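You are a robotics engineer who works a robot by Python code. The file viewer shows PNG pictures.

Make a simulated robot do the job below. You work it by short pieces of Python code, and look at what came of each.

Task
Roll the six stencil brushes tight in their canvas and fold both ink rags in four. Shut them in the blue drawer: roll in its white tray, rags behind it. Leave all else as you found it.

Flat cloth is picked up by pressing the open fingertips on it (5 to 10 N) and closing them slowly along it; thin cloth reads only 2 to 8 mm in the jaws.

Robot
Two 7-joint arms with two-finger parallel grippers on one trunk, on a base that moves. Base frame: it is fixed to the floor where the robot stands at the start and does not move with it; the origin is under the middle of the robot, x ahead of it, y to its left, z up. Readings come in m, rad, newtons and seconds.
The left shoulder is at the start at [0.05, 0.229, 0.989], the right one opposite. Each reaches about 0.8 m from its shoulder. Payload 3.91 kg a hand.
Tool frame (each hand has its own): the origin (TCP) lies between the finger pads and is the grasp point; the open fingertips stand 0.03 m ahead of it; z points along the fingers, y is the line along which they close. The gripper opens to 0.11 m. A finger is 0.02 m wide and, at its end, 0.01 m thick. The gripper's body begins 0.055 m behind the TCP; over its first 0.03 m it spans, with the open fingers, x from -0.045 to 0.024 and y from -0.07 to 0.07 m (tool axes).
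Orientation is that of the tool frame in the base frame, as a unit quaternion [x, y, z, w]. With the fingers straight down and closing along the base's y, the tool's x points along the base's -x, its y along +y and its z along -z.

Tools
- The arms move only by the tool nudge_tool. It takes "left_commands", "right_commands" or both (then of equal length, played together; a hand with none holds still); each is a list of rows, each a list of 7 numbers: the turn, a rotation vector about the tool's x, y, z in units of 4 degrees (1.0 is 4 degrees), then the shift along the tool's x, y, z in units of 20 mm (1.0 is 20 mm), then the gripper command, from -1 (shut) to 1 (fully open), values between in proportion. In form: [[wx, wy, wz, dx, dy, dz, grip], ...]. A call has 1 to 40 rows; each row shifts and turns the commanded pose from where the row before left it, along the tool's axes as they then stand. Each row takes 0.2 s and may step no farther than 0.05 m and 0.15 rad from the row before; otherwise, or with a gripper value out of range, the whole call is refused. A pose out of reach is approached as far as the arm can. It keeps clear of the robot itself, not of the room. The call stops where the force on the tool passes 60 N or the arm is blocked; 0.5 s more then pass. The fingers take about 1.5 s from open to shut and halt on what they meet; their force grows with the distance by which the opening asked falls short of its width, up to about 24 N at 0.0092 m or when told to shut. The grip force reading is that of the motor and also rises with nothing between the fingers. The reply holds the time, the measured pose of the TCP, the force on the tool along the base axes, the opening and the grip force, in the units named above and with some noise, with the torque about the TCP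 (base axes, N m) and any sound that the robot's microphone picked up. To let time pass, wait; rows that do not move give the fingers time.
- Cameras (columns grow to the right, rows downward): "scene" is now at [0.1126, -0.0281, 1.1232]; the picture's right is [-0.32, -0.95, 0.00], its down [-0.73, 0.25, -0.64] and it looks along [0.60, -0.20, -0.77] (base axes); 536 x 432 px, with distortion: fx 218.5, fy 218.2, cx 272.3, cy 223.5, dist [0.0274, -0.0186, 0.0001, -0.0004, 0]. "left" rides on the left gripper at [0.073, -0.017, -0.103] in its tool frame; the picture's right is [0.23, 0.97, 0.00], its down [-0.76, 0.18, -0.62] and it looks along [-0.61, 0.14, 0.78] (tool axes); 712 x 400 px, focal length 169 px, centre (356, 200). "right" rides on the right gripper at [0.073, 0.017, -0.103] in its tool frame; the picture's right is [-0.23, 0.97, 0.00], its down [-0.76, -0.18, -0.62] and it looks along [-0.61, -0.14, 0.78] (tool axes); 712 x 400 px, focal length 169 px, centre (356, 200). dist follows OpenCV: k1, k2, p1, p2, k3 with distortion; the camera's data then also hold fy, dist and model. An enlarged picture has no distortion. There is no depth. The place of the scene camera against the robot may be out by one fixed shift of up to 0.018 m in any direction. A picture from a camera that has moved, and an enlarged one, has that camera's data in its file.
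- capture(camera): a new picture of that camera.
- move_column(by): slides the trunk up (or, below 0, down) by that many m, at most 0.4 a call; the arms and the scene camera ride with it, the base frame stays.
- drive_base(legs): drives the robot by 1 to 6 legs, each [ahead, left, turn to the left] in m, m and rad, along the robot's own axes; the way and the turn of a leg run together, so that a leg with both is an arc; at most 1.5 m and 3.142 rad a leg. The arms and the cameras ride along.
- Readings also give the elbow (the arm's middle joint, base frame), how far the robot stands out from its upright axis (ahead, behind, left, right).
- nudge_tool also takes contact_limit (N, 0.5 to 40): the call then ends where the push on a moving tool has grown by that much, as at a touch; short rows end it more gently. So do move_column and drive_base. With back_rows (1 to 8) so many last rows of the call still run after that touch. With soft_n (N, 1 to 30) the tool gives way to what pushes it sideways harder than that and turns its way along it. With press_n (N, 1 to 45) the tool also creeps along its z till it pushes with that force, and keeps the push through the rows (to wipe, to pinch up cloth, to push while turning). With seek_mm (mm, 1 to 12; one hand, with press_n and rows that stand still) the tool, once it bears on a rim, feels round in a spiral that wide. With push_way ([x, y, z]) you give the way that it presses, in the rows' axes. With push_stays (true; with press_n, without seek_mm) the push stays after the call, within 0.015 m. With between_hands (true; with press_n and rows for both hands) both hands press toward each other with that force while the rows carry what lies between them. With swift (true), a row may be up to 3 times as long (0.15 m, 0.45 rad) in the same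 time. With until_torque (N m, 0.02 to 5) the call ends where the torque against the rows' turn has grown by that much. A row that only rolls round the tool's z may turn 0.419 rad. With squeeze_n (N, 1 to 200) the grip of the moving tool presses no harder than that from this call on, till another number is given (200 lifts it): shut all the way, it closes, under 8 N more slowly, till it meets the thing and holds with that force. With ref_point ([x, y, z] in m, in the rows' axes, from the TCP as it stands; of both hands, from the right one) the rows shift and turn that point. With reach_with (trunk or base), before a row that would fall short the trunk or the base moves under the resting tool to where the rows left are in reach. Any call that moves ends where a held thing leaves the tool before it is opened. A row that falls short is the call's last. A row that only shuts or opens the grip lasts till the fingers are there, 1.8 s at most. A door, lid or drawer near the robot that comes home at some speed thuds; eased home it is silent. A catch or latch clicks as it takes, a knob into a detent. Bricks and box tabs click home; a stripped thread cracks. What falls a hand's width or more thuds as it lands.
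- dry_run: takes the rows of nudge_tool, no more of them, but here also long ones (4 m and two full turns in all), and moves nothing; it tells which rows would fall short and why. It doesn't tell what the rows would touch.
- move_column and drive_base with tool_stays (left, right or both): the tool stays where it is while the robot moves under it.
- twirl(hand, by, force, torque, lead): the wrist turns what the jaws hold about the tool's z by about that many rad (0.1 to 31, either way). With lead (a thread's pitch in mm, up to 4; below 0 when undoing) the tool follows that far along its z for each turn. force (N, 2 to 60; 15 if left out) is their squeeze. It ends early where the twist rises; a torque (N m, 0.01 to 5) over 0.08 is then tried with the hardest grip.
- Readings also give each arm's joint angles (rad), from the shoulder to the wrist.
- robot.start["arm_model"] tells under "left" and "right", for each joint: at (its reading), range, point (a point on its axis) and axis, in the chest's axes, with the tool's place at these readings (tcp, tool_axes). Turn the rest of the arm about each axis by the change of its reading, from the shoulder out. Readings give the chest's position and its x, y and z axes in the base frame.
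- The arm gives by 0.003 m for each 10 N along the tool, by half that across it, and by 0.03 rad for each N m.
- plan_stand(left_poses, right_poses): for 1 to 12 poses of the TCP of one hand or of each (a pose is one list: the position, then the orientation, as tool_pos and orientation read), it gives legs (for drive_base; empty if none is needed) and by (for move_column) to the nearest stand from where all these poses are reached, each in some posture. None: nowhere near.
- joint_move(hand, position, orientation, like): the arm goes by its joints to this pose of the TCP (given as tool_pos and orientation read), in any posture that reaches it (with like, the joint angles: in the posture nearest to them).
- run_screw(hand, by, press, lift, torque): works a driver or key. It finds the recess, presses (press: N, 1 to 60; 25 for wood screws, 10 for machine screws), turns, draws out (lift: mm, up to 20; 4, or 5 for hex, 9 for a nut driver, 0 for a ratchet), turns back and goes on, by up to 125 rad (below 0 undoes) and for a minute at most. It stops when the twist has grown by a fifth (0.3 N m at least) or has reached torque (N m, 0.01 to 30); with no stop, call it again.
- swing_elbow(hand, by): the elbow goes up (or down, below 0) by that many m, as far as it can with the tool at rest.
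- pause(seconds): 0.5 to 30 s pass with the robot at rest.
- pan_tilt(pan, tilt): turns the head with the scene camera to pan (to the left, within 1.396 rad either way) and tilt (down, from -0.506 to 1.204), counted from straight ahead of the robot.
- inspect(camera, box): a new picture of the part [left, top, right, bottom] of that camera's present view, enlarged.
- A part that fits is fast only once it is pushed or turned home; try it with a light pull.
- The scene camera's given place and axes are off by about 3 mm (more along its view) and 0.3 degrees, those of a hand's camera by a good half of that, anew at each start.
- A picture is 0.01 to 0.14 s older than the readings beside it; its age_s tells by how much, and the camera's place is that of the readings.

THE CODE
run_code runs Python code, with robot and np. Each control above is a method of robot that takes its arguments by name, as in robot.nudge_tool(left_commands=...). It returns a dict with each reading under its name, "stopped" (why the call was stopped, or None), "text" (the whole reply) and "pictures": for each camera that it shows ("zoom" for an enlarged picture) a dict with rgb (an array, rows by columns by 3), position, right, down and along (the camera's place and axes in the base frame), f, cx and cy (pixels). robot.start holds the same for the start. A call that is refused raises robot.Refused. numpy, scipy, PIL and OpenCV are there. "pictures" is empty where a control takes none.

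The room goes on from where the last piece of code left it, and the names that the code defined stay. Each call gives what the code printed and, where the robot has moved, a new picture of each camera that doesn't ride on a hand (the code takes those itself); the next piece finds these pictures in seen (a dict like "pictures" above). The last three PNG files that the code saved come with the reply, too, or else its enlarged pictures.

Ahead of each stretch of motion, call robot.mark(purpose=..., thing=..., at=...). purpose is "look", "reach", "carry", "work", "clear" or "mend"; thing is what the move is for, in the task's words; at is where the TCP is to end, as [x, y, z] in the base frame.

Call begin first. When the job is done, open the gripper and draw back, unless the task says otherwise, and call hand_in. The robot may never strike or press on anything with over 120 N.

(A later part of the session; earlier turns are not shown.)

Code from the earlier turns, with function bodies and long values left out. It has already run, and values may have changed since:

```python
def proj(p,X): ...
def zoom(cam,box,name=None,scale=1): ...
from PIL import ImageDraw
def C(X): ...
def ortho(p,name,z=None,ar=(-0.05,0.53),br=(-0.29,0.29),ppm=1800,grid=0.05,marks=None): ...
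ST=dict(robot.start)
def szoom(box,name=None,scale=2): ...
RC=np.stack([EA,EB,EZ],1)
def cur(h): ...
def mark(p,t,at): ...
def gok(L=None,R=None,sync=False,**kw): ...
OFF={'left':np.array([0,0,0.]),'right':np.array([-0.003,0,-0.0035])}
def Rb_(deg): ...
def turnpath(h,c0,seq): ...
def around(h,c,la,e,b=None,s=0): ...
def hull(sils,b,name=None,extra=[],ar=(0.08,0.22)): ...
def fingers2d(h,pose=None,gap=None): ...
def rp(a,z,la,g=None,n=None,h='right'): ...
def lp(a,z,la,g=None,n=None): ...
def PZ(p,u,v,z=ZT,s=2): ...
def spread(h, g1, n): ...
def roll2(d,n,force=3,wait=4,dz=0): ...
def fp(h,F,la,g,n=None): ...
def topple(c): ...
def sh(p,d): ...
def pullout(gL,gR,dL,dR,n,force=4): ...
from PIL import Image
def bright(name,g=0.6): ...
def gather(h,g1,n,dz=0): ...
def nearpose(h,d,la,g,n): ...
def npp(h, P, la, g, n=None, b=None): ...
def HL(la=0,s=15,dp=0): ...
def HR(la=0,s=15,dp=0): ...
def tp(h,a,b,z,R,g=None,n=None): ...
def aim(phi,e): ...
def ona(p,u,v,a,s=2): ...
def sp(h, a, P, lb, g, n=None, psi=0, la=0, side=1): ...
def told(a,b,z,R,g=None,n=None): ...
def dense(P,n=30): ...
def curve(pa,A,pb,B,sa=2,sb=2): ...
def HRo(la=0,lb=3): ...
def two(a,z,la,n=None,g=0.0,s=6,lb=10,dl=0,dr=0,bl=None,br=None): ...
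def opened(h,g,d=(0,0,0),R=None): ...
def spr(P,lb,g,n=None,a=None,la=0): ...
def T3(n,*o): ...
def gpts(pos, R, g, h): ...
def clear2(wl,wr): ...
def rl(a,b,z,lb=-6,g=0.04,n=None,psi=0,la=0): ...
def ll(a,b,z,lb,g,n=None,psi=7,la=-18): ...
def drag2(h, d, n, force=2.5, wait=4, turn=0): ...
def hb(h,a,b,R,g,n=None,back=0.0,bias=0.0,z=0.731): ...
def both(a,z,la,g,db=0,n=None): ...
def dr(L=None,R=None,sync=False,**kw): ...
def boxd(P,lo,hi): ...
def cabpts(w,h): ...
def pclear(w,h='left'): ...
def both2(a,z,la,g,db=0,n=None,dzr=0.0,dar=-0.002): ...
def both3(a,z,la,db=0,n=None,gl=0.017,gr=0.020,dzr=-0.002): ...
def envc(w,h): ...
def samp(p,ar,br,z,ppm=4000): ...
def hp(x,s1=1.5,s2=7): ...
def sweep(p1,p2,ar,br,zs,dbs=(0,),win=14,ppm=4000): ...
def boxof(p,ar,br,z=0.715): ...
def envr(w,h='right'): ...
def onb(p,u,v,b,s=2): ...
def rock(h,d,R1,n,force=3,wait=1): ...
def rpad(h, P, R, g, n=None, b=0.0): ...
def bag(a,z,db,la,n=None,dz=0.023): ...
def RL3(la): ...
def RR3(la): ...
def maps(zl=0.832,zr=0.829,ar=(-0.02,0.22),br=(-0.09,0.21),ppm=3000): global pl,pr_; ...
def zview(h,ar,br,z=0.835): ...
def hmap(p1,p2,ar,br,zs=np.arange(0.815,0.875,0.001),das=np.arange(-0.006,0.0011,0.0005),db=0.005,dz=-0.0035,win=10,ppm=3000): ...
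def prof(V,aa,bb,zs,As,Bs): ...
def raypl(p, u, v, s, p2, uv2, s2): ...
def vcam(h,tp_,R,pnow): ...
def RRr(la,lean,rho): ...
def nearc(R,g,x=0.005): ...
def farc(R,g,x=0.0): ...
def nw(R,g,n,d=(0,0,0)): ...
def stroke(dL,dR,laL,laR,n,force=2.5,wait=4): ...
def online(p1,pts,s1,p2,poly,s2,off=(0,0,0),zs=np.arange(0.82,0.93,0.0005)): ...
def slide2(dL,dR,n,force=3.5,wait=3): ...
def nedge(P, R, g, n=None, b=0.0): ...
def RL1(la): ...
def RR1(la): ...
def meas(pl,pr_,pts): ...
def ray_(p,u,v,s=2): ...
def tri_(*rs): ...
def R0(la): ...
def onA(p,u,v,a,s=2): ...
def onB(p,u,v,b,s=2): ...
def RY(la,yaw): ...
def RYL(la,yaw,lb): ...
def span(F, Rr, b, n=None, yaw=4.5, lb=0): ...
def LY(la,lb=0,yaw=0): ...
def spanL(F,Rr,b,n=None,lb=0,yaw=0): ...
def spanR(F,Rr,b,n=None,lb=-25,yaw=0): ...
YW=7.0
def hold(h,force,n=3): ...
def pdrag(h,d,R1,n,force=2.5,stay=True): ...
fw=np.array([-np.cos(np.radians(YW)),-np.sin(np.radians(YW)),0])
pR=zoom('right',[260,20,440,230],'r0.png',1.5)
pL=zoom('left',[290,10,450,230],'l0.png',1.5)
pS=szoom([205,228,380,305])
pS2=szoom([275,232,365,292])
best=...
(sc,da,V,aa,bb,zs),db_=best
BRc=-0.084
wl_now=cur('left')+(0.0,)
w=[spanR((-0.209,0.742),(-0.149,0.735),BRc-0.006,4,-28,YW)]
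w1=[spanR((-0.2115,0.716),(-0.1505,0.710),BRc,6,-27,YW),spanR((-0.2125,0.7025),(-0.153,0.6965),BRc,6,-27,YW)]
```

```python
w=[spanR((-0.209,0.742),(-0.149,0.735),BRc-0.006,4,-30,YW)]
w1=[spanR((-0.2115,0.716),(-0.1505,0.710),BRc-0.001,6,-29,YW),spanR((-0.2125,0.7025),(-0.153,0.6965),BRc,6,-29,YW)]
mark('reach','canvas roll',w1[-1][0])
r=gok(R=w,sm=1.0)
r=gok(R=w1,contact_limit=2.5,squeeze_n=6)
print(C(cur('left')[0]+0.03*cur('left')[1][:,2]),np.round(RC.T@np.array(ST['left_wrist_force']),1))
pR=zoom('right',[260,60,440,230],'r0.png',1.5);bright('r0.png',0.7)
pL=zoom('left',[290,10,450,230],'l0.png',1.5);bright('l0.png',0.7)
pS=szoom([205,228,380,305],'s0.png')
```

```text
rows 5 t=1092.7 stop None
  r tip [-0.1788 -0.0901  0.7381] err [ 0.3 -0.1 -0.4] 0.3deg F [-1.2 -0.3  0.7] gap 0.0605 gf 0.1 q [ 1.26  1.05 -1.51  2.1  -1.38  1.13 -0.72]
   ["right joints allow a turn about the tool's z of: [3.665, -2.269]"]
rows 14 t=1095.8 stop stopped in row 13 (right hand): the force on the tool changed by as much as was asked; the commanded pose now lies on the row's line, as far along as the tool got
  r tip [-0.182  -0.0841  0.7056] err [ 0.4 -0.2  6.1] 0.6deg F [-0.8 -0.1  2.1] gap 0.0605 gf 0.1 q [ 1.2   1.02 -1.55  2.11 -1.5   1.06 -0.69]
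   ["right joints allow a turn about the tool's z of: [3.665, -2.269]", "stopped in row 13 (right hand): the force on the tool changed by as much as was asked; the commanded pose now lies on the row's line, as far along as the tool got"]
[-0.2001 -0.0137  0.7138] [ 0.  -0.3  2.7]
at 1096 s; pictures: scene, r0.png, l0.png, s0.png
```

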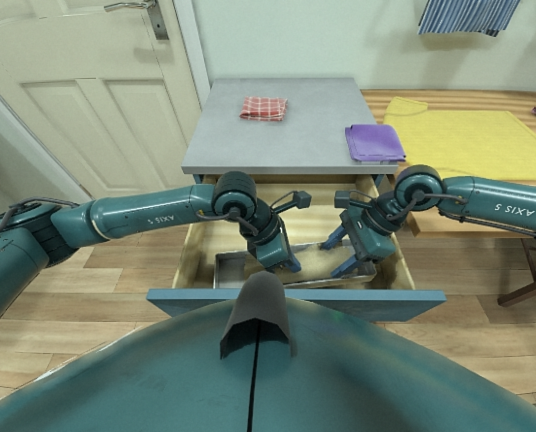

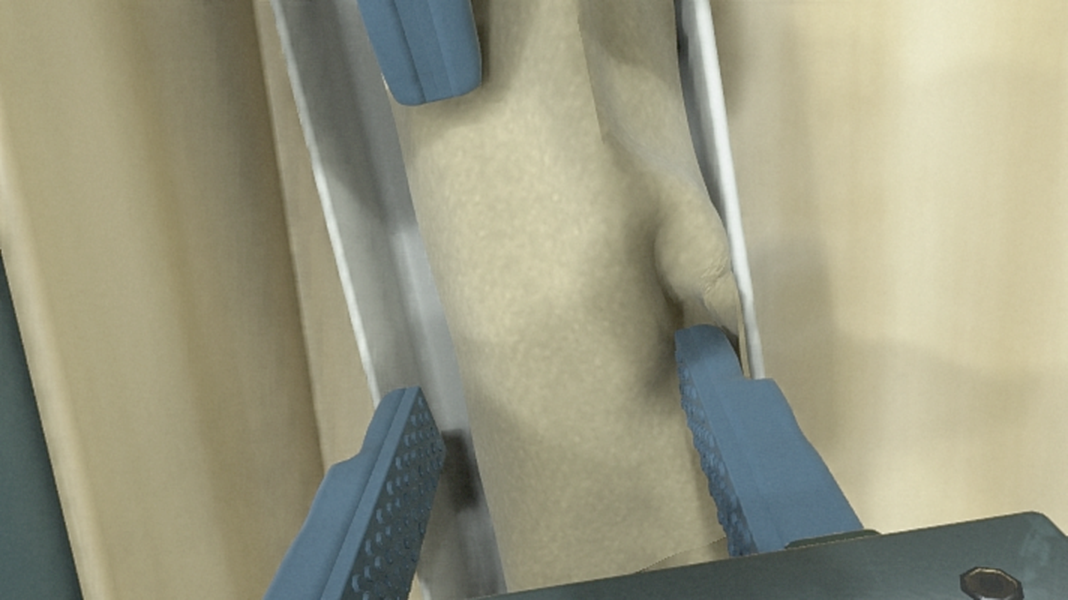

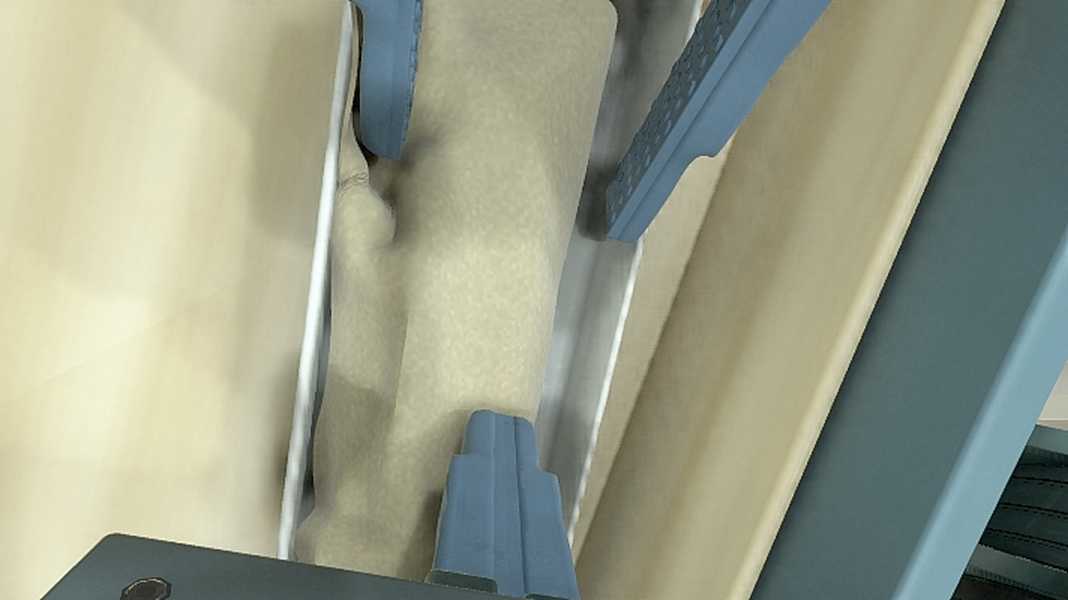

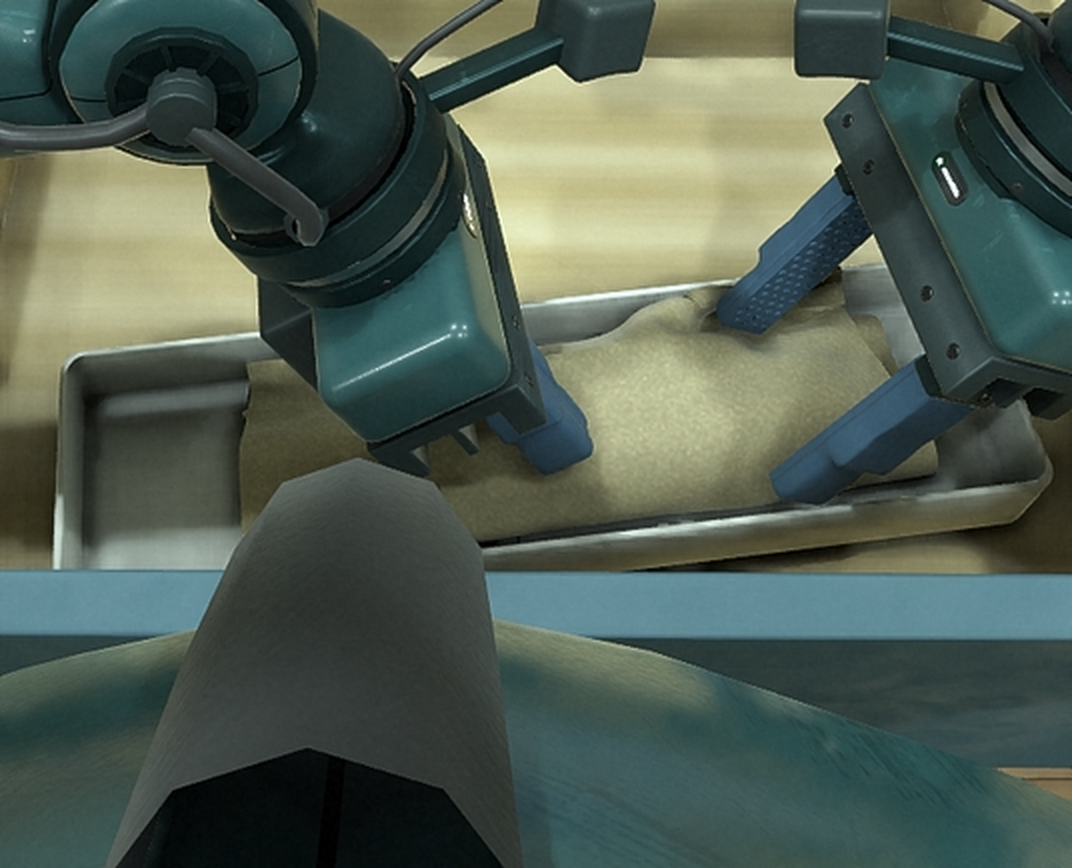

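```python
wl_now=cur('left')+(0.0,)
w=[spanR((-0.2115,0.6990),(-0.152,0.7022),BRc,4,-29,YW),spanR((-0.197,0.6985),(-0.154,0.7010),BRc,8,-29,YW),spanR((-0.197,0.6985),(-0.154,0.7010),BRc,2,-29,YW)]
print([(envr(x),clear2(wl_now,x)) for x in w])
mark('work','canvas roll',w[-1][0])
r=gok(R=w,sm=1.0,squeeze_n=6)
print(C(cur('left')[0]+0.03*cur('left')[1][:,2]),np.round(RC.T@np.array(ST['left_wrist_force']),1))
pR=zoom('right',[260,60,440,230],'r0.png',1.5);bright('r0.png',0.7)
pL=zoom('left',[290,10,450,230],'l0.png',1.5);bright('l0.png',0.7)
pS=szoom([205,228,380,305],'s0.png')
```

```text
[([0.022, 0.011, 0.023, 0.271, 0.071, 0.108], (0.015, 0.015, 0.055)), ([0.028, 0.017, 0.022, 0.271, 0.07, 0.102], (0.016, 0.016, 0.056)), ([0.028, 0.017, 0.022, 0.271, 0.07, 0.102], (0.016, 0.016, 0.056))]
rows 15 t=1099.0 stop None
  r tip [-0.1763 -0.0843  0.7007] err [-0.5 -0.3  0.9] 0.4deg F [-2.2 -0.2  4.1] gap 0.0435 gf 0.7 q [ 1.17  1.07 -1.56  2.17 -1.65  0.96 -0.68]
   ["right joints allow a turn about the tool's z of: [3.665, -2.269]"]
[-0.1999 -0.0138  0.7138] [ 0.6 -0.5  2.1]
at 1099 s; pictures: scene, r0.png, l0.png, s0.png
```

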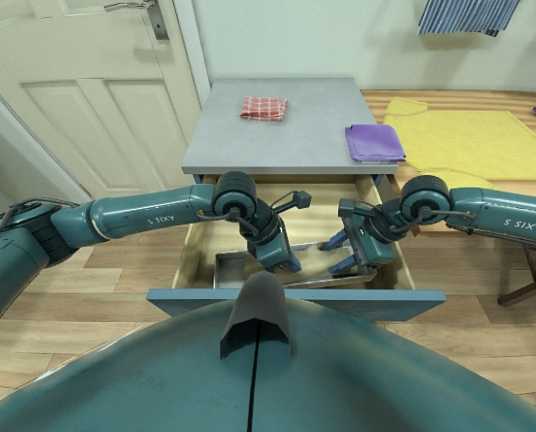

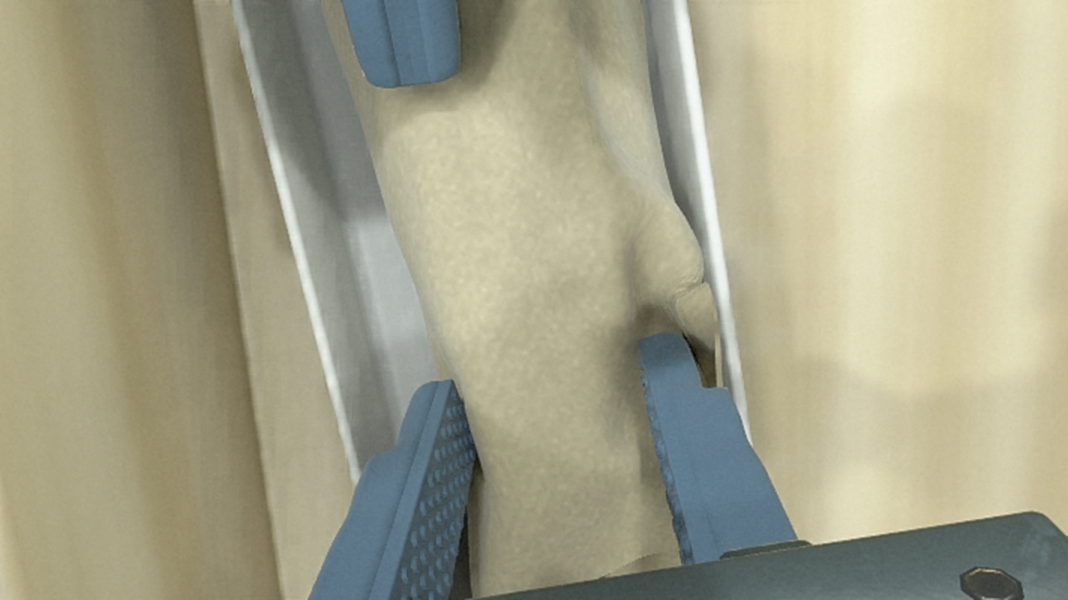

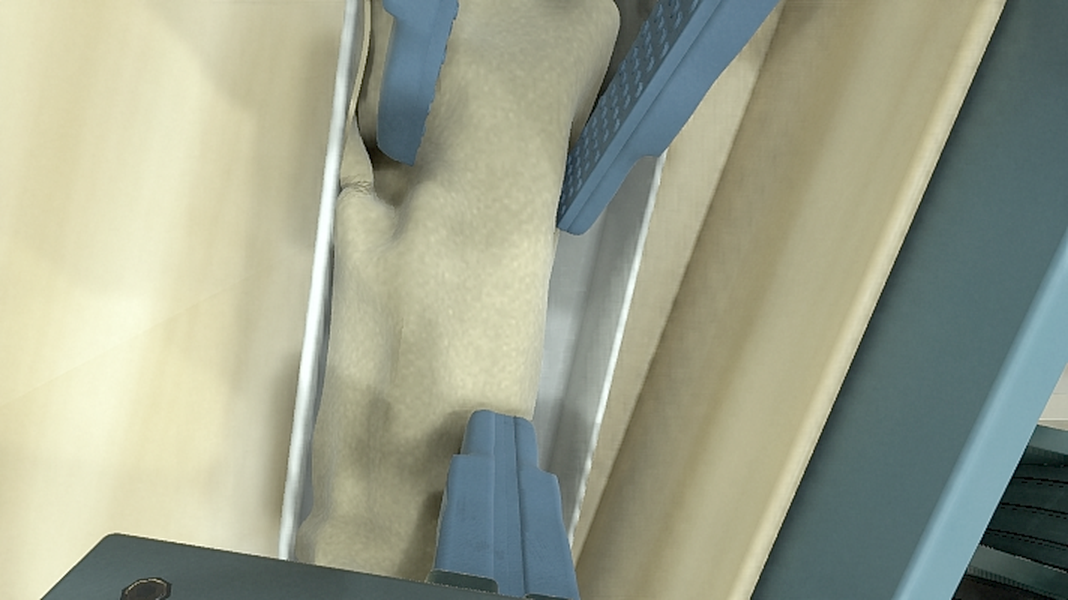

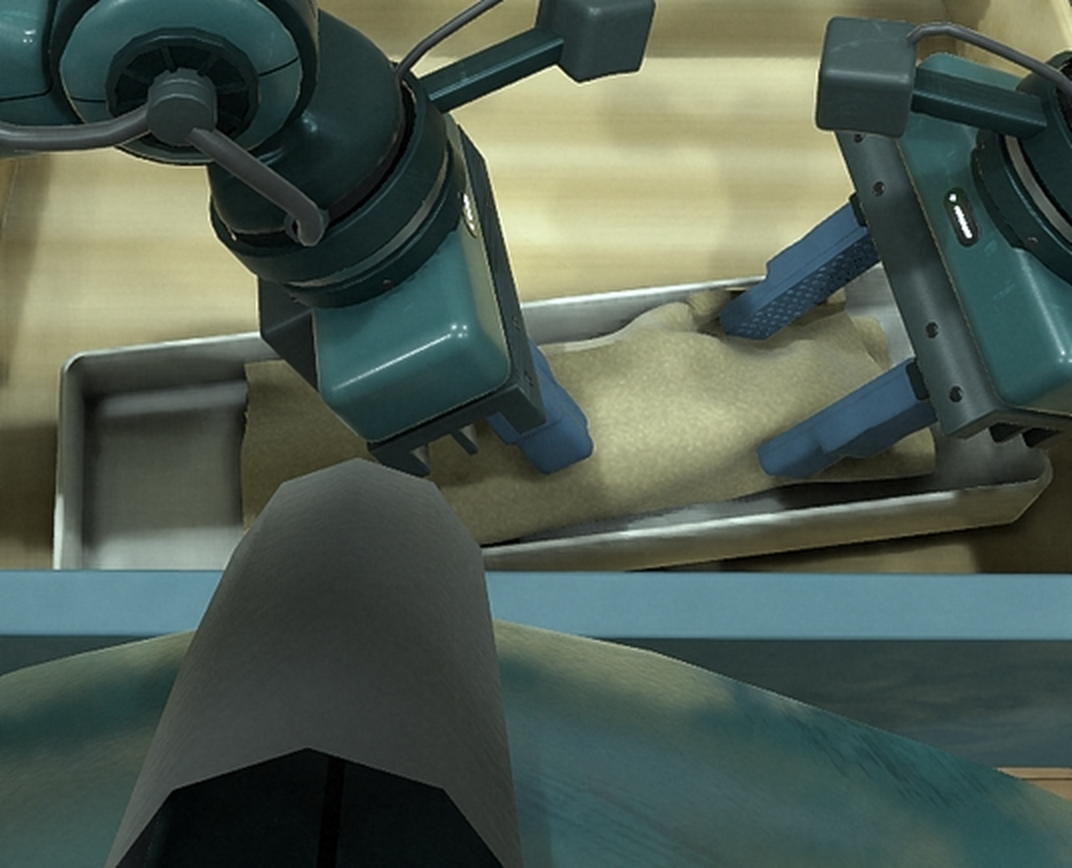

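```python
BLc=-0.004
wr_now=cur('right')+(0.0435,)
w=[told(-0.198,-0.009,0.727,LY(10,28,YW),0.012,2),spanL((-0.221,0.730),(-0.162,0.724),BLc+0.002,4,28,YW)]
w1=[spanL((-0.2215,0.7035),(-0.1625,0.6975),BLc,9,28,YW)]
print([(envr(x,'left'),clear2(x,wr_now)) for x in w+w1])
mark('reach','canvas roll',w1[-1][0])
r=gok(L=w,sm=1.0)
r=gok(L=w1,contact_limit=2.0,squeeze_n=6)
print(np.round(RC.T@np.array(ST['right_wrist_force']),1),ST['right_gripper_force'])
pR=zoom('right',[260,20,440,230],'r0.png',1.5);bright('r0.png',0.7)
pL=zoom('left',[290,10,450,230],'l0.png',1.5);bright('l0.png',0.7)
pS=szoom([205,228,380,305],'s0.png')
```

```text
[([0.016, 0.029, 0.185, 0.116, 0.243, 0.114], (0.027, 0.027, 0.064)), ([0.014, 0.025, 0.189, 0.112, 0.249, 0.115], (0.033, 0.033, 0.069)), ([0.013, 0.0, 0.187, 0.102, 0.239, 0.116], (0.025, 0.025, 0.064))]
rows 7 t=1100.8 stop None
  l tip [-0.1916 -0.0028  0.7262] err [-0.  -0.7 -0.9] 0.5deg F [-0.1 -0.5  0.1] gap 0.0592 gf 0.0 q [ 1.07  0.49 -1.38  2.08 -1.91  1.23  0.08]
   ["left joints allow a turn about the tool's z of: [3.142, -3.491]"]
rows 11 t=1103.2 stop stopped in row 9 (left hand): the force on the tool changed by as much as was asked; the commanded pose now lies on the row's line, as far along as the tool got
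  l tip [-0.1918 -0.0029  0.7086] err [0.1 0.9 8.1] 0.4deg F [ 0.6 -0.7  0.9] gap 0.0592 gf 0.3 q [ 1.04  0.49 -1.41  2.06 -1.96  1.21  0.07]
   ["left joints allow a turn about the tool's z of: [3.142, -3.491]", "stopped in row 9 (left hand): the force on the tool changed by as much as was asked; the commanded pose now lies on the row's line, as far along as the tool got"]
[-1.3 -0.1  1.9] 0.1
at 1103 s; pictures: scene, r0.png, l0.png, s0.png
```

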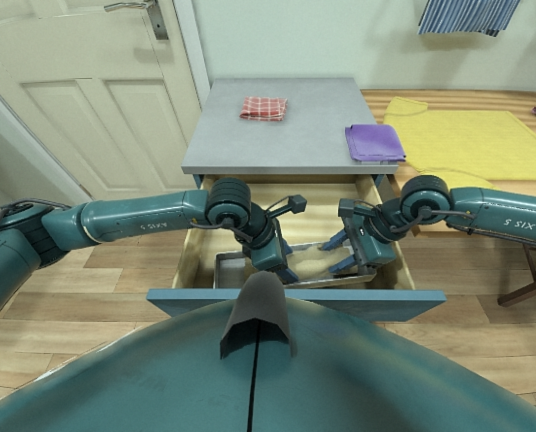

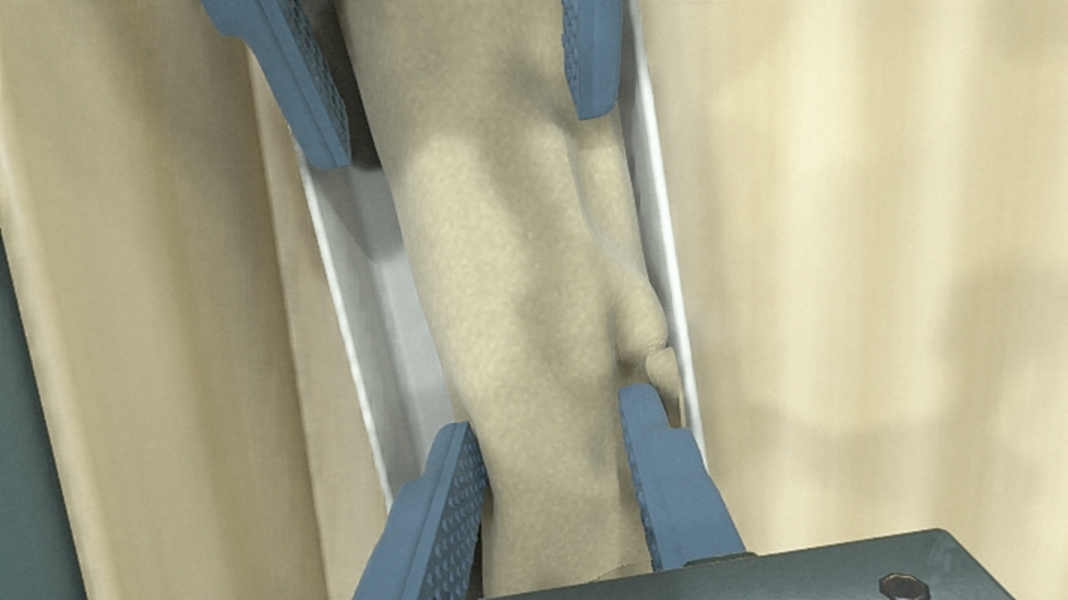

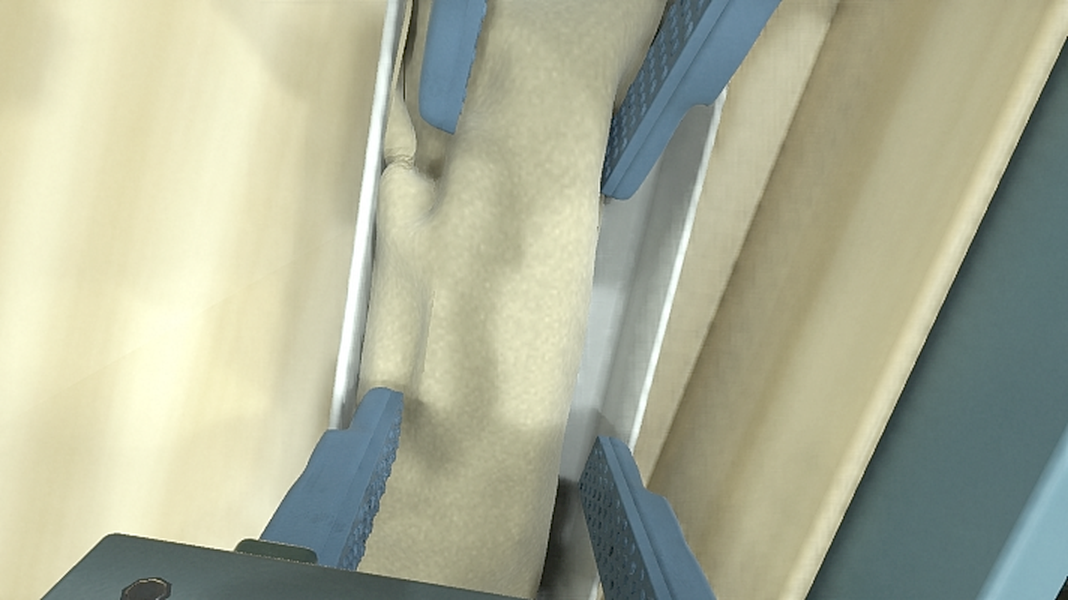

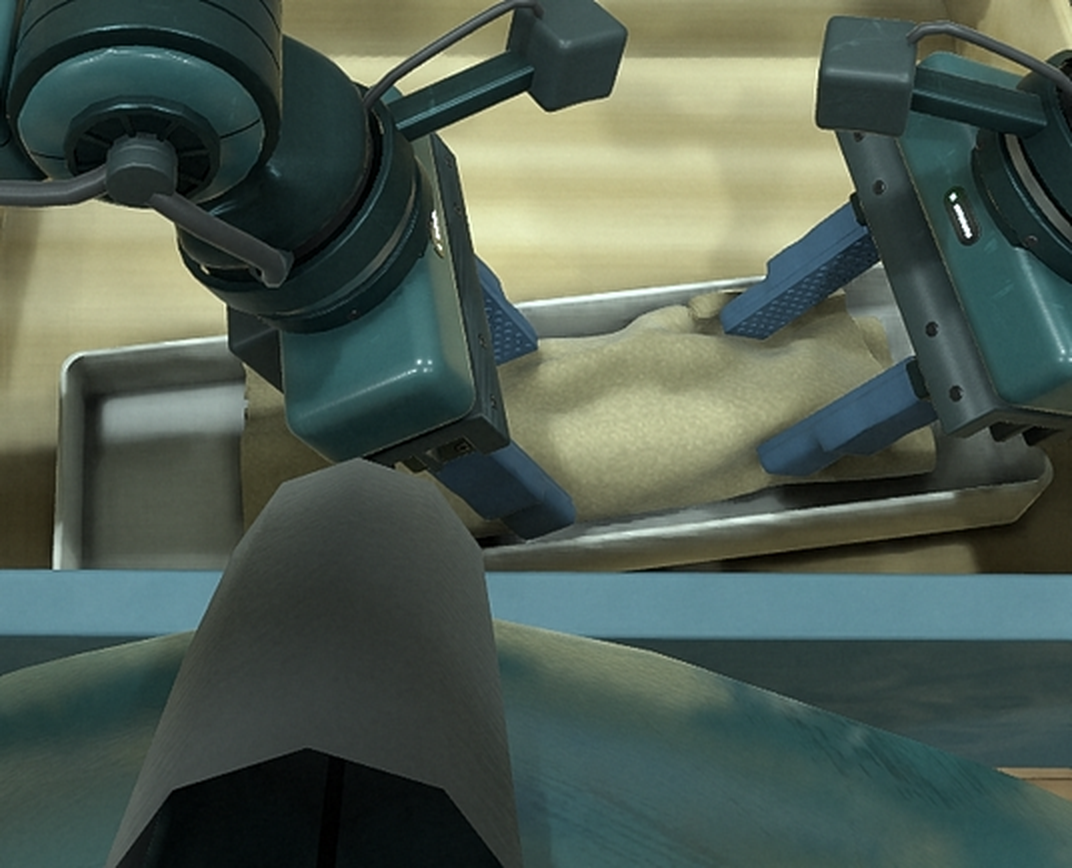

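```python
D=0.012;db=D*np.tan(np.radians(YW))
wl=[spanL((-0.2205+D,0.7060),(-0.163+D,0.7040),BLc+db,5,26,YW),spanL((-0.219+D,0.7010),(-0.164+D,0.7025),BLc+db,3,25,YW),spanL((-0.2075+D,0.7010),(-0.1645+D,0.7025),BLc+db,7,25,YW)]
wr=[spanR((-0.197+D,0.6988),(-0.154+D,0.7016),BRc+db,5,-29,YW),spanR((-0.197+D,0.6988),(-0.154+D,0.7016),BRc+db,3,-29,YW),spanR((-0.196+D,0.6988),(-0.154+D,0.7016),BRc+db,7,-29,YW)]
print([(envr(x,'left'),envr(y),clear2(x,y)) for x,y in zip(wl,wr)])
mark('work','canvas roll',wl[-1][0])
r=gok(L=wl,R=wr,sync=True,sm=1.0,squeeze_n=6)
pR=zoom('right',[260,20,440,230],'r0.png',1.5);bright('r0.png',0.7)
pL=zoom('left',[290,10,450,230],'l0.png',1.5);bright('l0.png',0.7)
pS=szoom([205,228,380,305],'s0.png')
```

```text
[([0.02, 0.008, 0.186, 0.109, 0.235, 0.109], [0.039, 0.028, 0.024, 0.27, 0.07, 0.091], (0.018, 0.018, 0.064)), ([0.015, 0.004, 0.181, 0.112, 0.231, 0.114], [0.039, 0.028, 0.024, 0.27, 0.07, 0.091], (0.016, 0.016, 0.064)), ([0.02, 0.009, 0.181, 0.112, 0.23, 0.109], [0.039, 0.028, 0.024, 0.27, 0.07, 0.09], (0.016, 0.016, 0.063))]
rows 16 t=1106.6 stop None
  l tip [-0.1745 -0.0032  0.7018] err [-0.4 -0.6 -0. ] 0.6deg F [-0.  -0.2  1.1] gap 0.0424 gf 0.5 q [ 1.07  0.46 -1.45  2.06 -2.09  1.24  0.09]
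  r tip [-0.1634 -0.082   0.7003] err [-0.4  0.5  0.1] 0.2deg F [-1.9 -0.5  2.8] gap 0.0420 gf 0.1 q [ 1.18  1.04 -1.55  2.14 -1.65  0.96 -0.7 ]
   ["left joints allow a turn about the tool's z of: [4.538, -3.491]", "right joints allow a turn about the tool's z of: [3.665, -2.269]"]
at 1107 s; pictures: scene, r0.png, l0.png, s0.png
```

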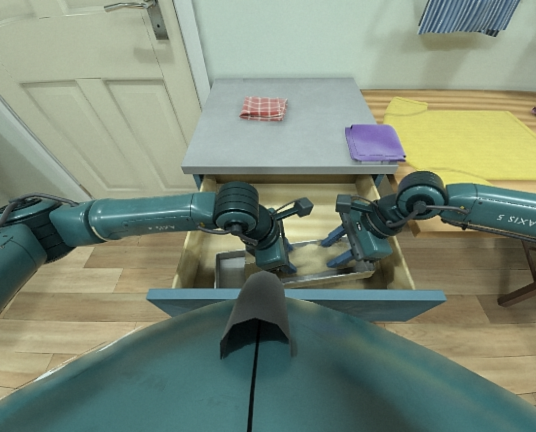

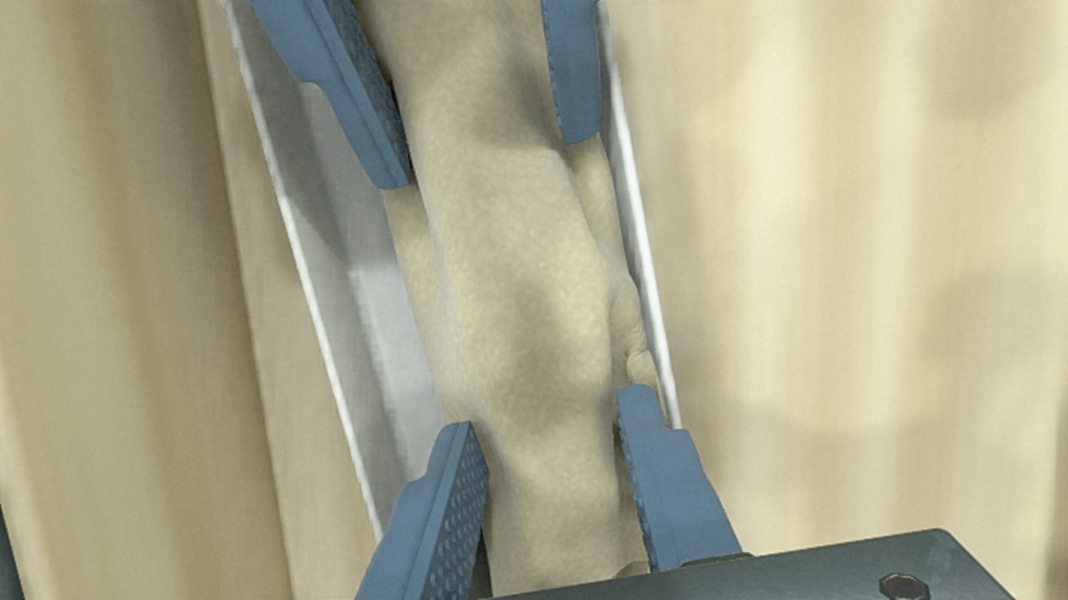

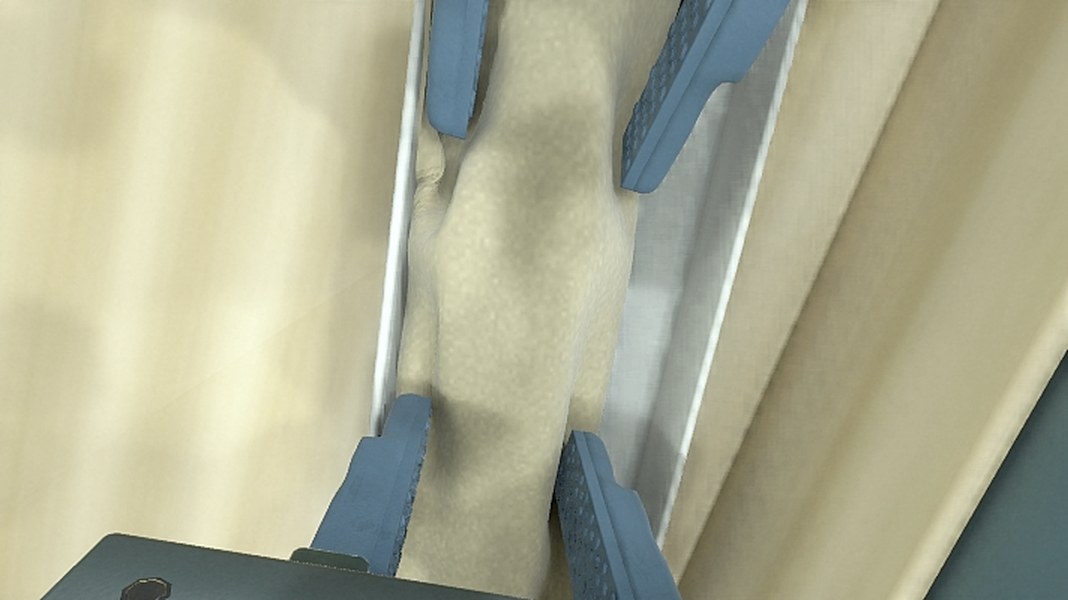

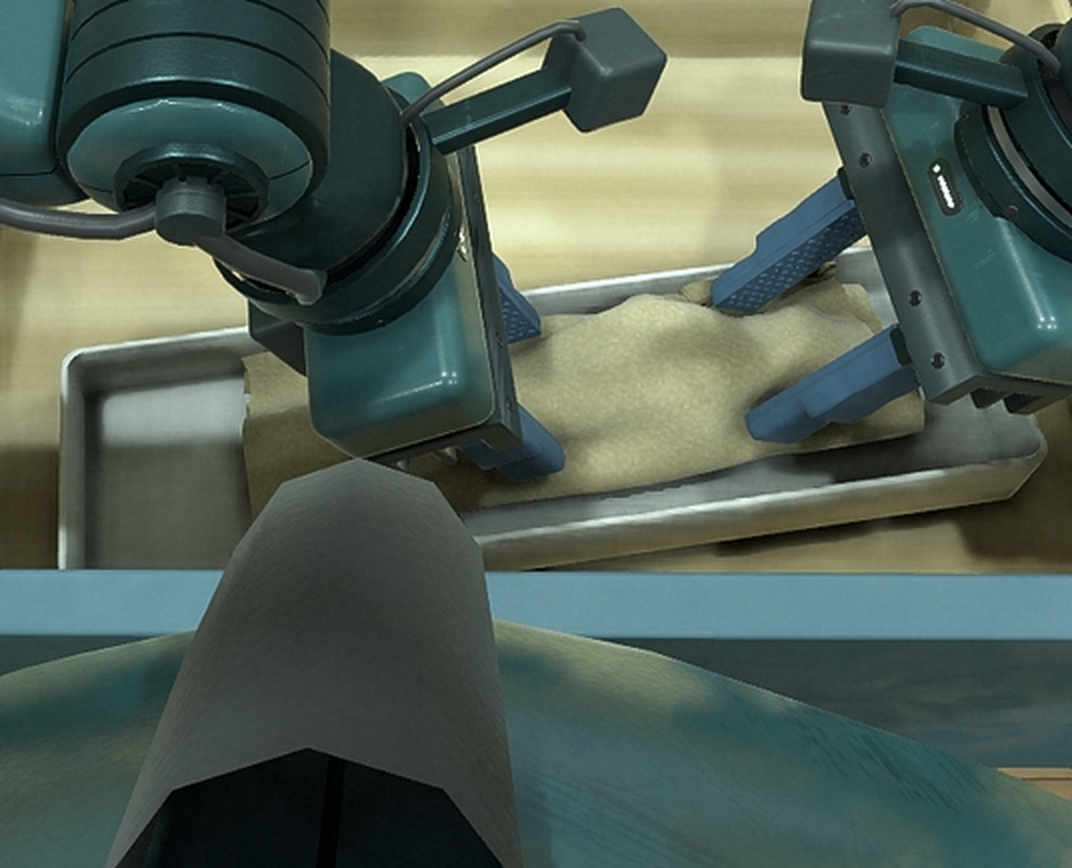

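```python
pRz=zview('right',(-0.21,-0.12),(-0.075,-0.005),0.715);pLz=zview('left',(-0.21,-0.12),(-0.075,-0.005),0.715)
best=None
for db_ in (0.002,0.005,0.008):
    o=hmap(pLz,pRz,(-0.21,-0.12),(-0.075,-0.01),zs=np.arange(0.688,0.745,0.001),das=np.array([-0.004,-0.003,-0.002,-0.001,0.0]),db=db_,win=8,dz=-0.0035)
    print(db_,o[0],o[1])
    if db_==0.005: best=(o,db_)
(sc,da,V,aa,bb,zs),db_=best
prof(V,aa,bb,zs,np.arange(-0.13,-0.207,-0.004),[-0.02,-0.03,-0.04,-0.05,-0.06,-0.07])
ortho(pRz,'o2.png',z=0.70,ar=(-0.23,-0.11),br=(-0.11,0.03),ppm=6000,grid=0.01)
ortho(pLz,'o3.png',z=0.704,ar=(-0.23,-0.11),br=(-0.11,0.03),ppm=6000,grid=0.01)
```

```text
0.002 0.8924895 -0.001
0.005 0.8671187 -0.002
0.008 0.8966239 -0.002
a\b      -0.020    -0.030    -0.040    -0.050    -0.060    -0.070
-0.130  0.720(8)  0.726(9)  0.727(9)  0.727(9)  0.726(9)  0.716(9) 
-0.134  0.721(9)  0.733(9)  0.709(9)  0.727(8)  0.726(9)  0.711(7) 
-0.138  0.722(9)  0.736(9)  0.709(9)  0.714(8)  0.707(6)  0.710(6) 
-0.142  0.718(9)  0.735(9)  0.711(9)  0.717(8)  0.735(5)  0.713(4) 
-0.146  0.719(8)  0.735(8)  0.718(7)  0.720(7)  0.735(7)  0.719(7) 
-0.150  0.728(6)  0.721(8)  0.723(8)  0.724(9)  0.723(8)  0.721(8) 
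-0.154  0.728(5)  0.721(8)  0.724(9)  0.724(9)  0.723(9)  0.722(9) 
-0.158  0.717(6)  0.722(8)  0.724(7)  0.724(9)  0.723(9)  0.722(9) 
-0.162  0.719(7)  0.723(7)  0.724(8)  0.724(9)  0.723(9)  0.723(9) 
-0.166  0.720(6)  0.723(8)  0.724(8)  0.724(9)  0.724(9)  0.724(9) 
-0.170  0.722(5)  0.724(7)  0.725(8)  0.725(8)  0.724(9)  0.724(8) 
-0.174  0.723(7)  0.725(7)  0.725(8)  0.725(8)  0.724(8)  0.724(7) 
-0.178  0.723(8)  0.724(7)  0.724(7)  0.724(8)  0.723(8)  0.722(5) 
-0.182  0.723(7)  0.724(5)  0.723(6)  0.723(8)  0.722(7)  0.719(6) 
-0.186  0.722(8)  0.728(5)  0.719(3)  0.714(7)  0.735(6)  0.714(6) 
-0.190  0.707(8)  0.712(3)  0.693(3)  0.703(6)  0.736(7)  0.709(5) 
-0.194  0.704(7)  0.704(6)  0.717(5)  0.708(8)  0.738(6)  0.736(4) 
-0.198  0.702(5)  0.701(7)  0.709(8)  0.706(8)  0.733(5)  0.729(6) 
-0.202  0.711(5)  0.735(8)  0.702(8)  0.706(8)  0.688(6)  0.717(7) 
-0.206  0.734(6)  0.730(8)  0.700(7)  0.722(8)  0.744(8)  0.741(8)
at 1107 s; pictures: o2.png, o3.png
```

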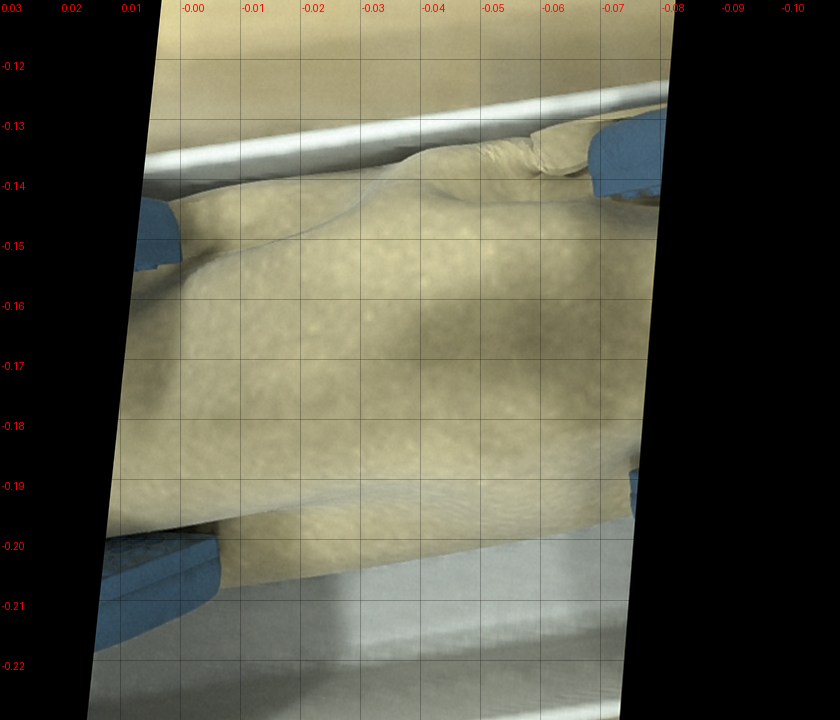

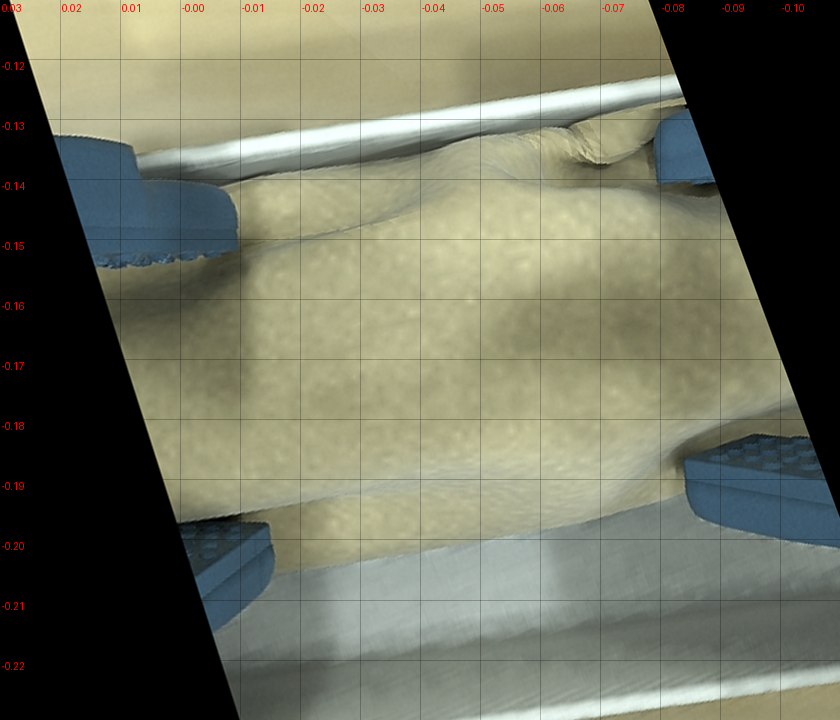

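```python
bL=-0.003;bR=-0.082;YW=8.5
wl=[spanL((-0.2085,0.7030),(-0.1527,0.7025),bL-0.001,4,24,YW),spanL((-0.2090,0.6980),(-0.1527,0.7025),bL-0.001,3,24,YW),spanL((-0.1930,0.6980),(-0.1530,0.7025),bL,7,24,YW)]
wr=[spanR((-0.1965,0.7005),(-0.1422,0.7016),bR-0.001,4,-29,YW),spanR((-0.1970,0.6950),(-0.1422,0.7016),bR-0.001,3,-29,YW),spanR((-0.1820,0.6950),(-0.1425,0.7016),bR,7,-29,YW)]
print([(envr(x,'left'),envr(y),clear2(x,y)) for x,y in zip(wl,wr)])
# true outline of the body from the pictures
```

```text
[([0.016, 0.004, 0.178, 0.115, 0.227, 0.113], [0.038, 0.028, 0.024, 0.268, 0.07, 0.091], (0.012, 0.012, 0.062)), ([0.007, 0.0, 0.174, 0.116, 0.226, 0.121], [0.029, 0.017, 0.021, 0.27, 0.07, 0.1], (0.012, 0.012, 0.062)), ([0.013, 0.003, 0.174, 0.116, 0.226, 0.116], [0.032, 0.02, 0.02, 0.271, 0.069, 0.097], (0.011, 0.011, 0.062))]
at 1107 s; pictures: none, as the robot has not moved
```

```python
pS=szoom([225,205,385,305])
im=Image.fromarray(pS['rgb']).resize((pS['rgb'].shape[1]*2,pS['rgb'].shape[0]*2),Image.LANCZOS);d=ImageDraw.Draw(im)
for h in('left','right'):
    p,Rm=cur(h);off=-(RC@OFF[h]) if h=='left' else -(RC@np.array([-0.002,0.006,-0.0035]))
    for yy,col in((0.07,'red'),(0.058,'yellow')):
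        X=np.array([p+off+Rm@np.array([x,y,-0.055]) for x,y in[(-.02,-yy),(.02,-yy),(.02,yy),(-.02,yy),(-.02,-yy)]])
        uv=proj(pS,X)*2;d.line([tuple(u) for u in uv],fill=col,width=1)
im.save('s0.png')
```

```text
at 1107 s; pictures: s0.png
```

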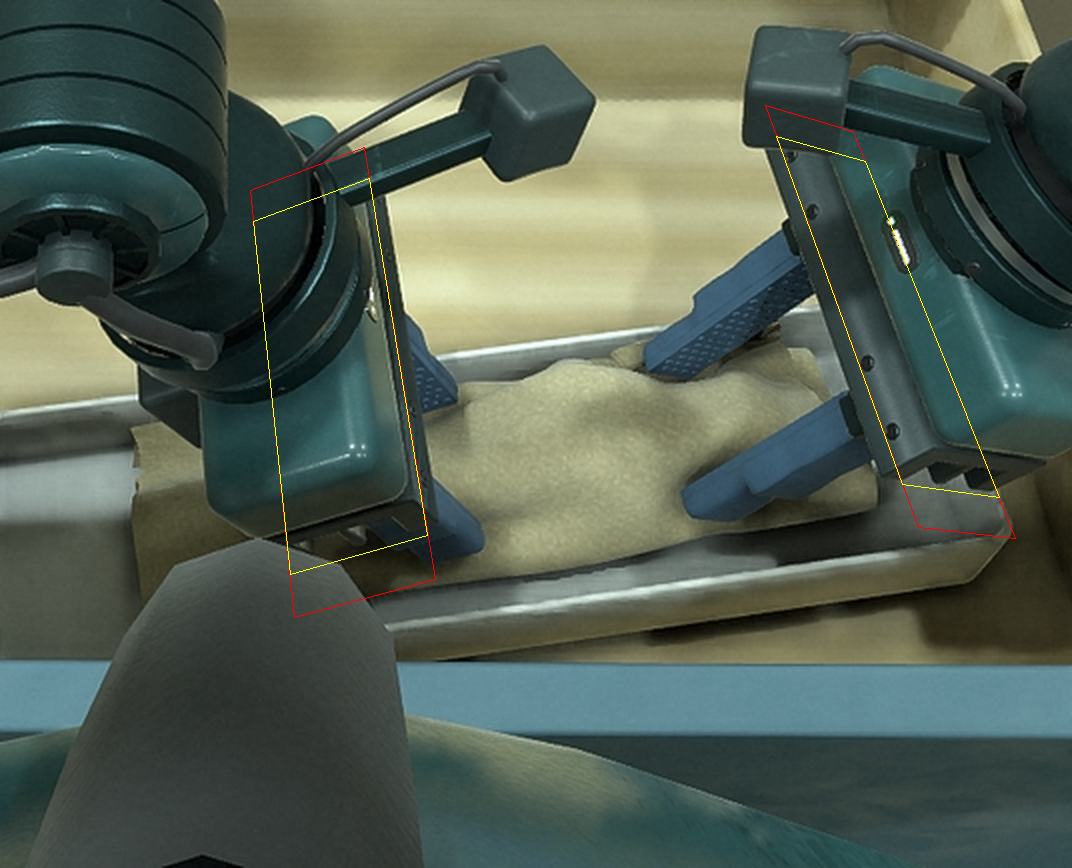

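```python
r=gok(L=wl,R=wr,sync=True,sm=0.9,squeeze_n=6)
pR=zoom('right',[260,20,440,230],'r0.png',1.5);bright('r0.png',0.7)
pL=zoom('left',[290,10,450,230],'l0.png',1.5);bright('l0.png',0.7)
pS=szoom([205,228,380,305],'s0.png')
```

```text
rows 15 t=1110.2 stop None
  l tip [-0.1729 -0.0036  0.7021] err [ 0.1 -0.7  1.9] 0.2deg F [-0.8  0.1  4.4] gap 0.0405 gf 0.7 q [ 1.08  0.43 -1.48  2.09 -2.2   1.3   0.18]
  r tip [-0.1616 -0.0822  0.6983] err [ 0.6 -0.1  0. ] 0.3deg F [-1.5 -0.2  1.2] gap 0.0393 gf 0.7 q [ 1.15  1.07 -1.55  2.18 -1.76  0.9  -0.7 ]
   ["left joints allow a turn about the tool's z of: [4.712, -3.491]", "right joints allow a turn about the tool's z of: [3.665, -2.269]"]
at 1110 s; pictures: scene, r0.png, l0.png, s0.png
```

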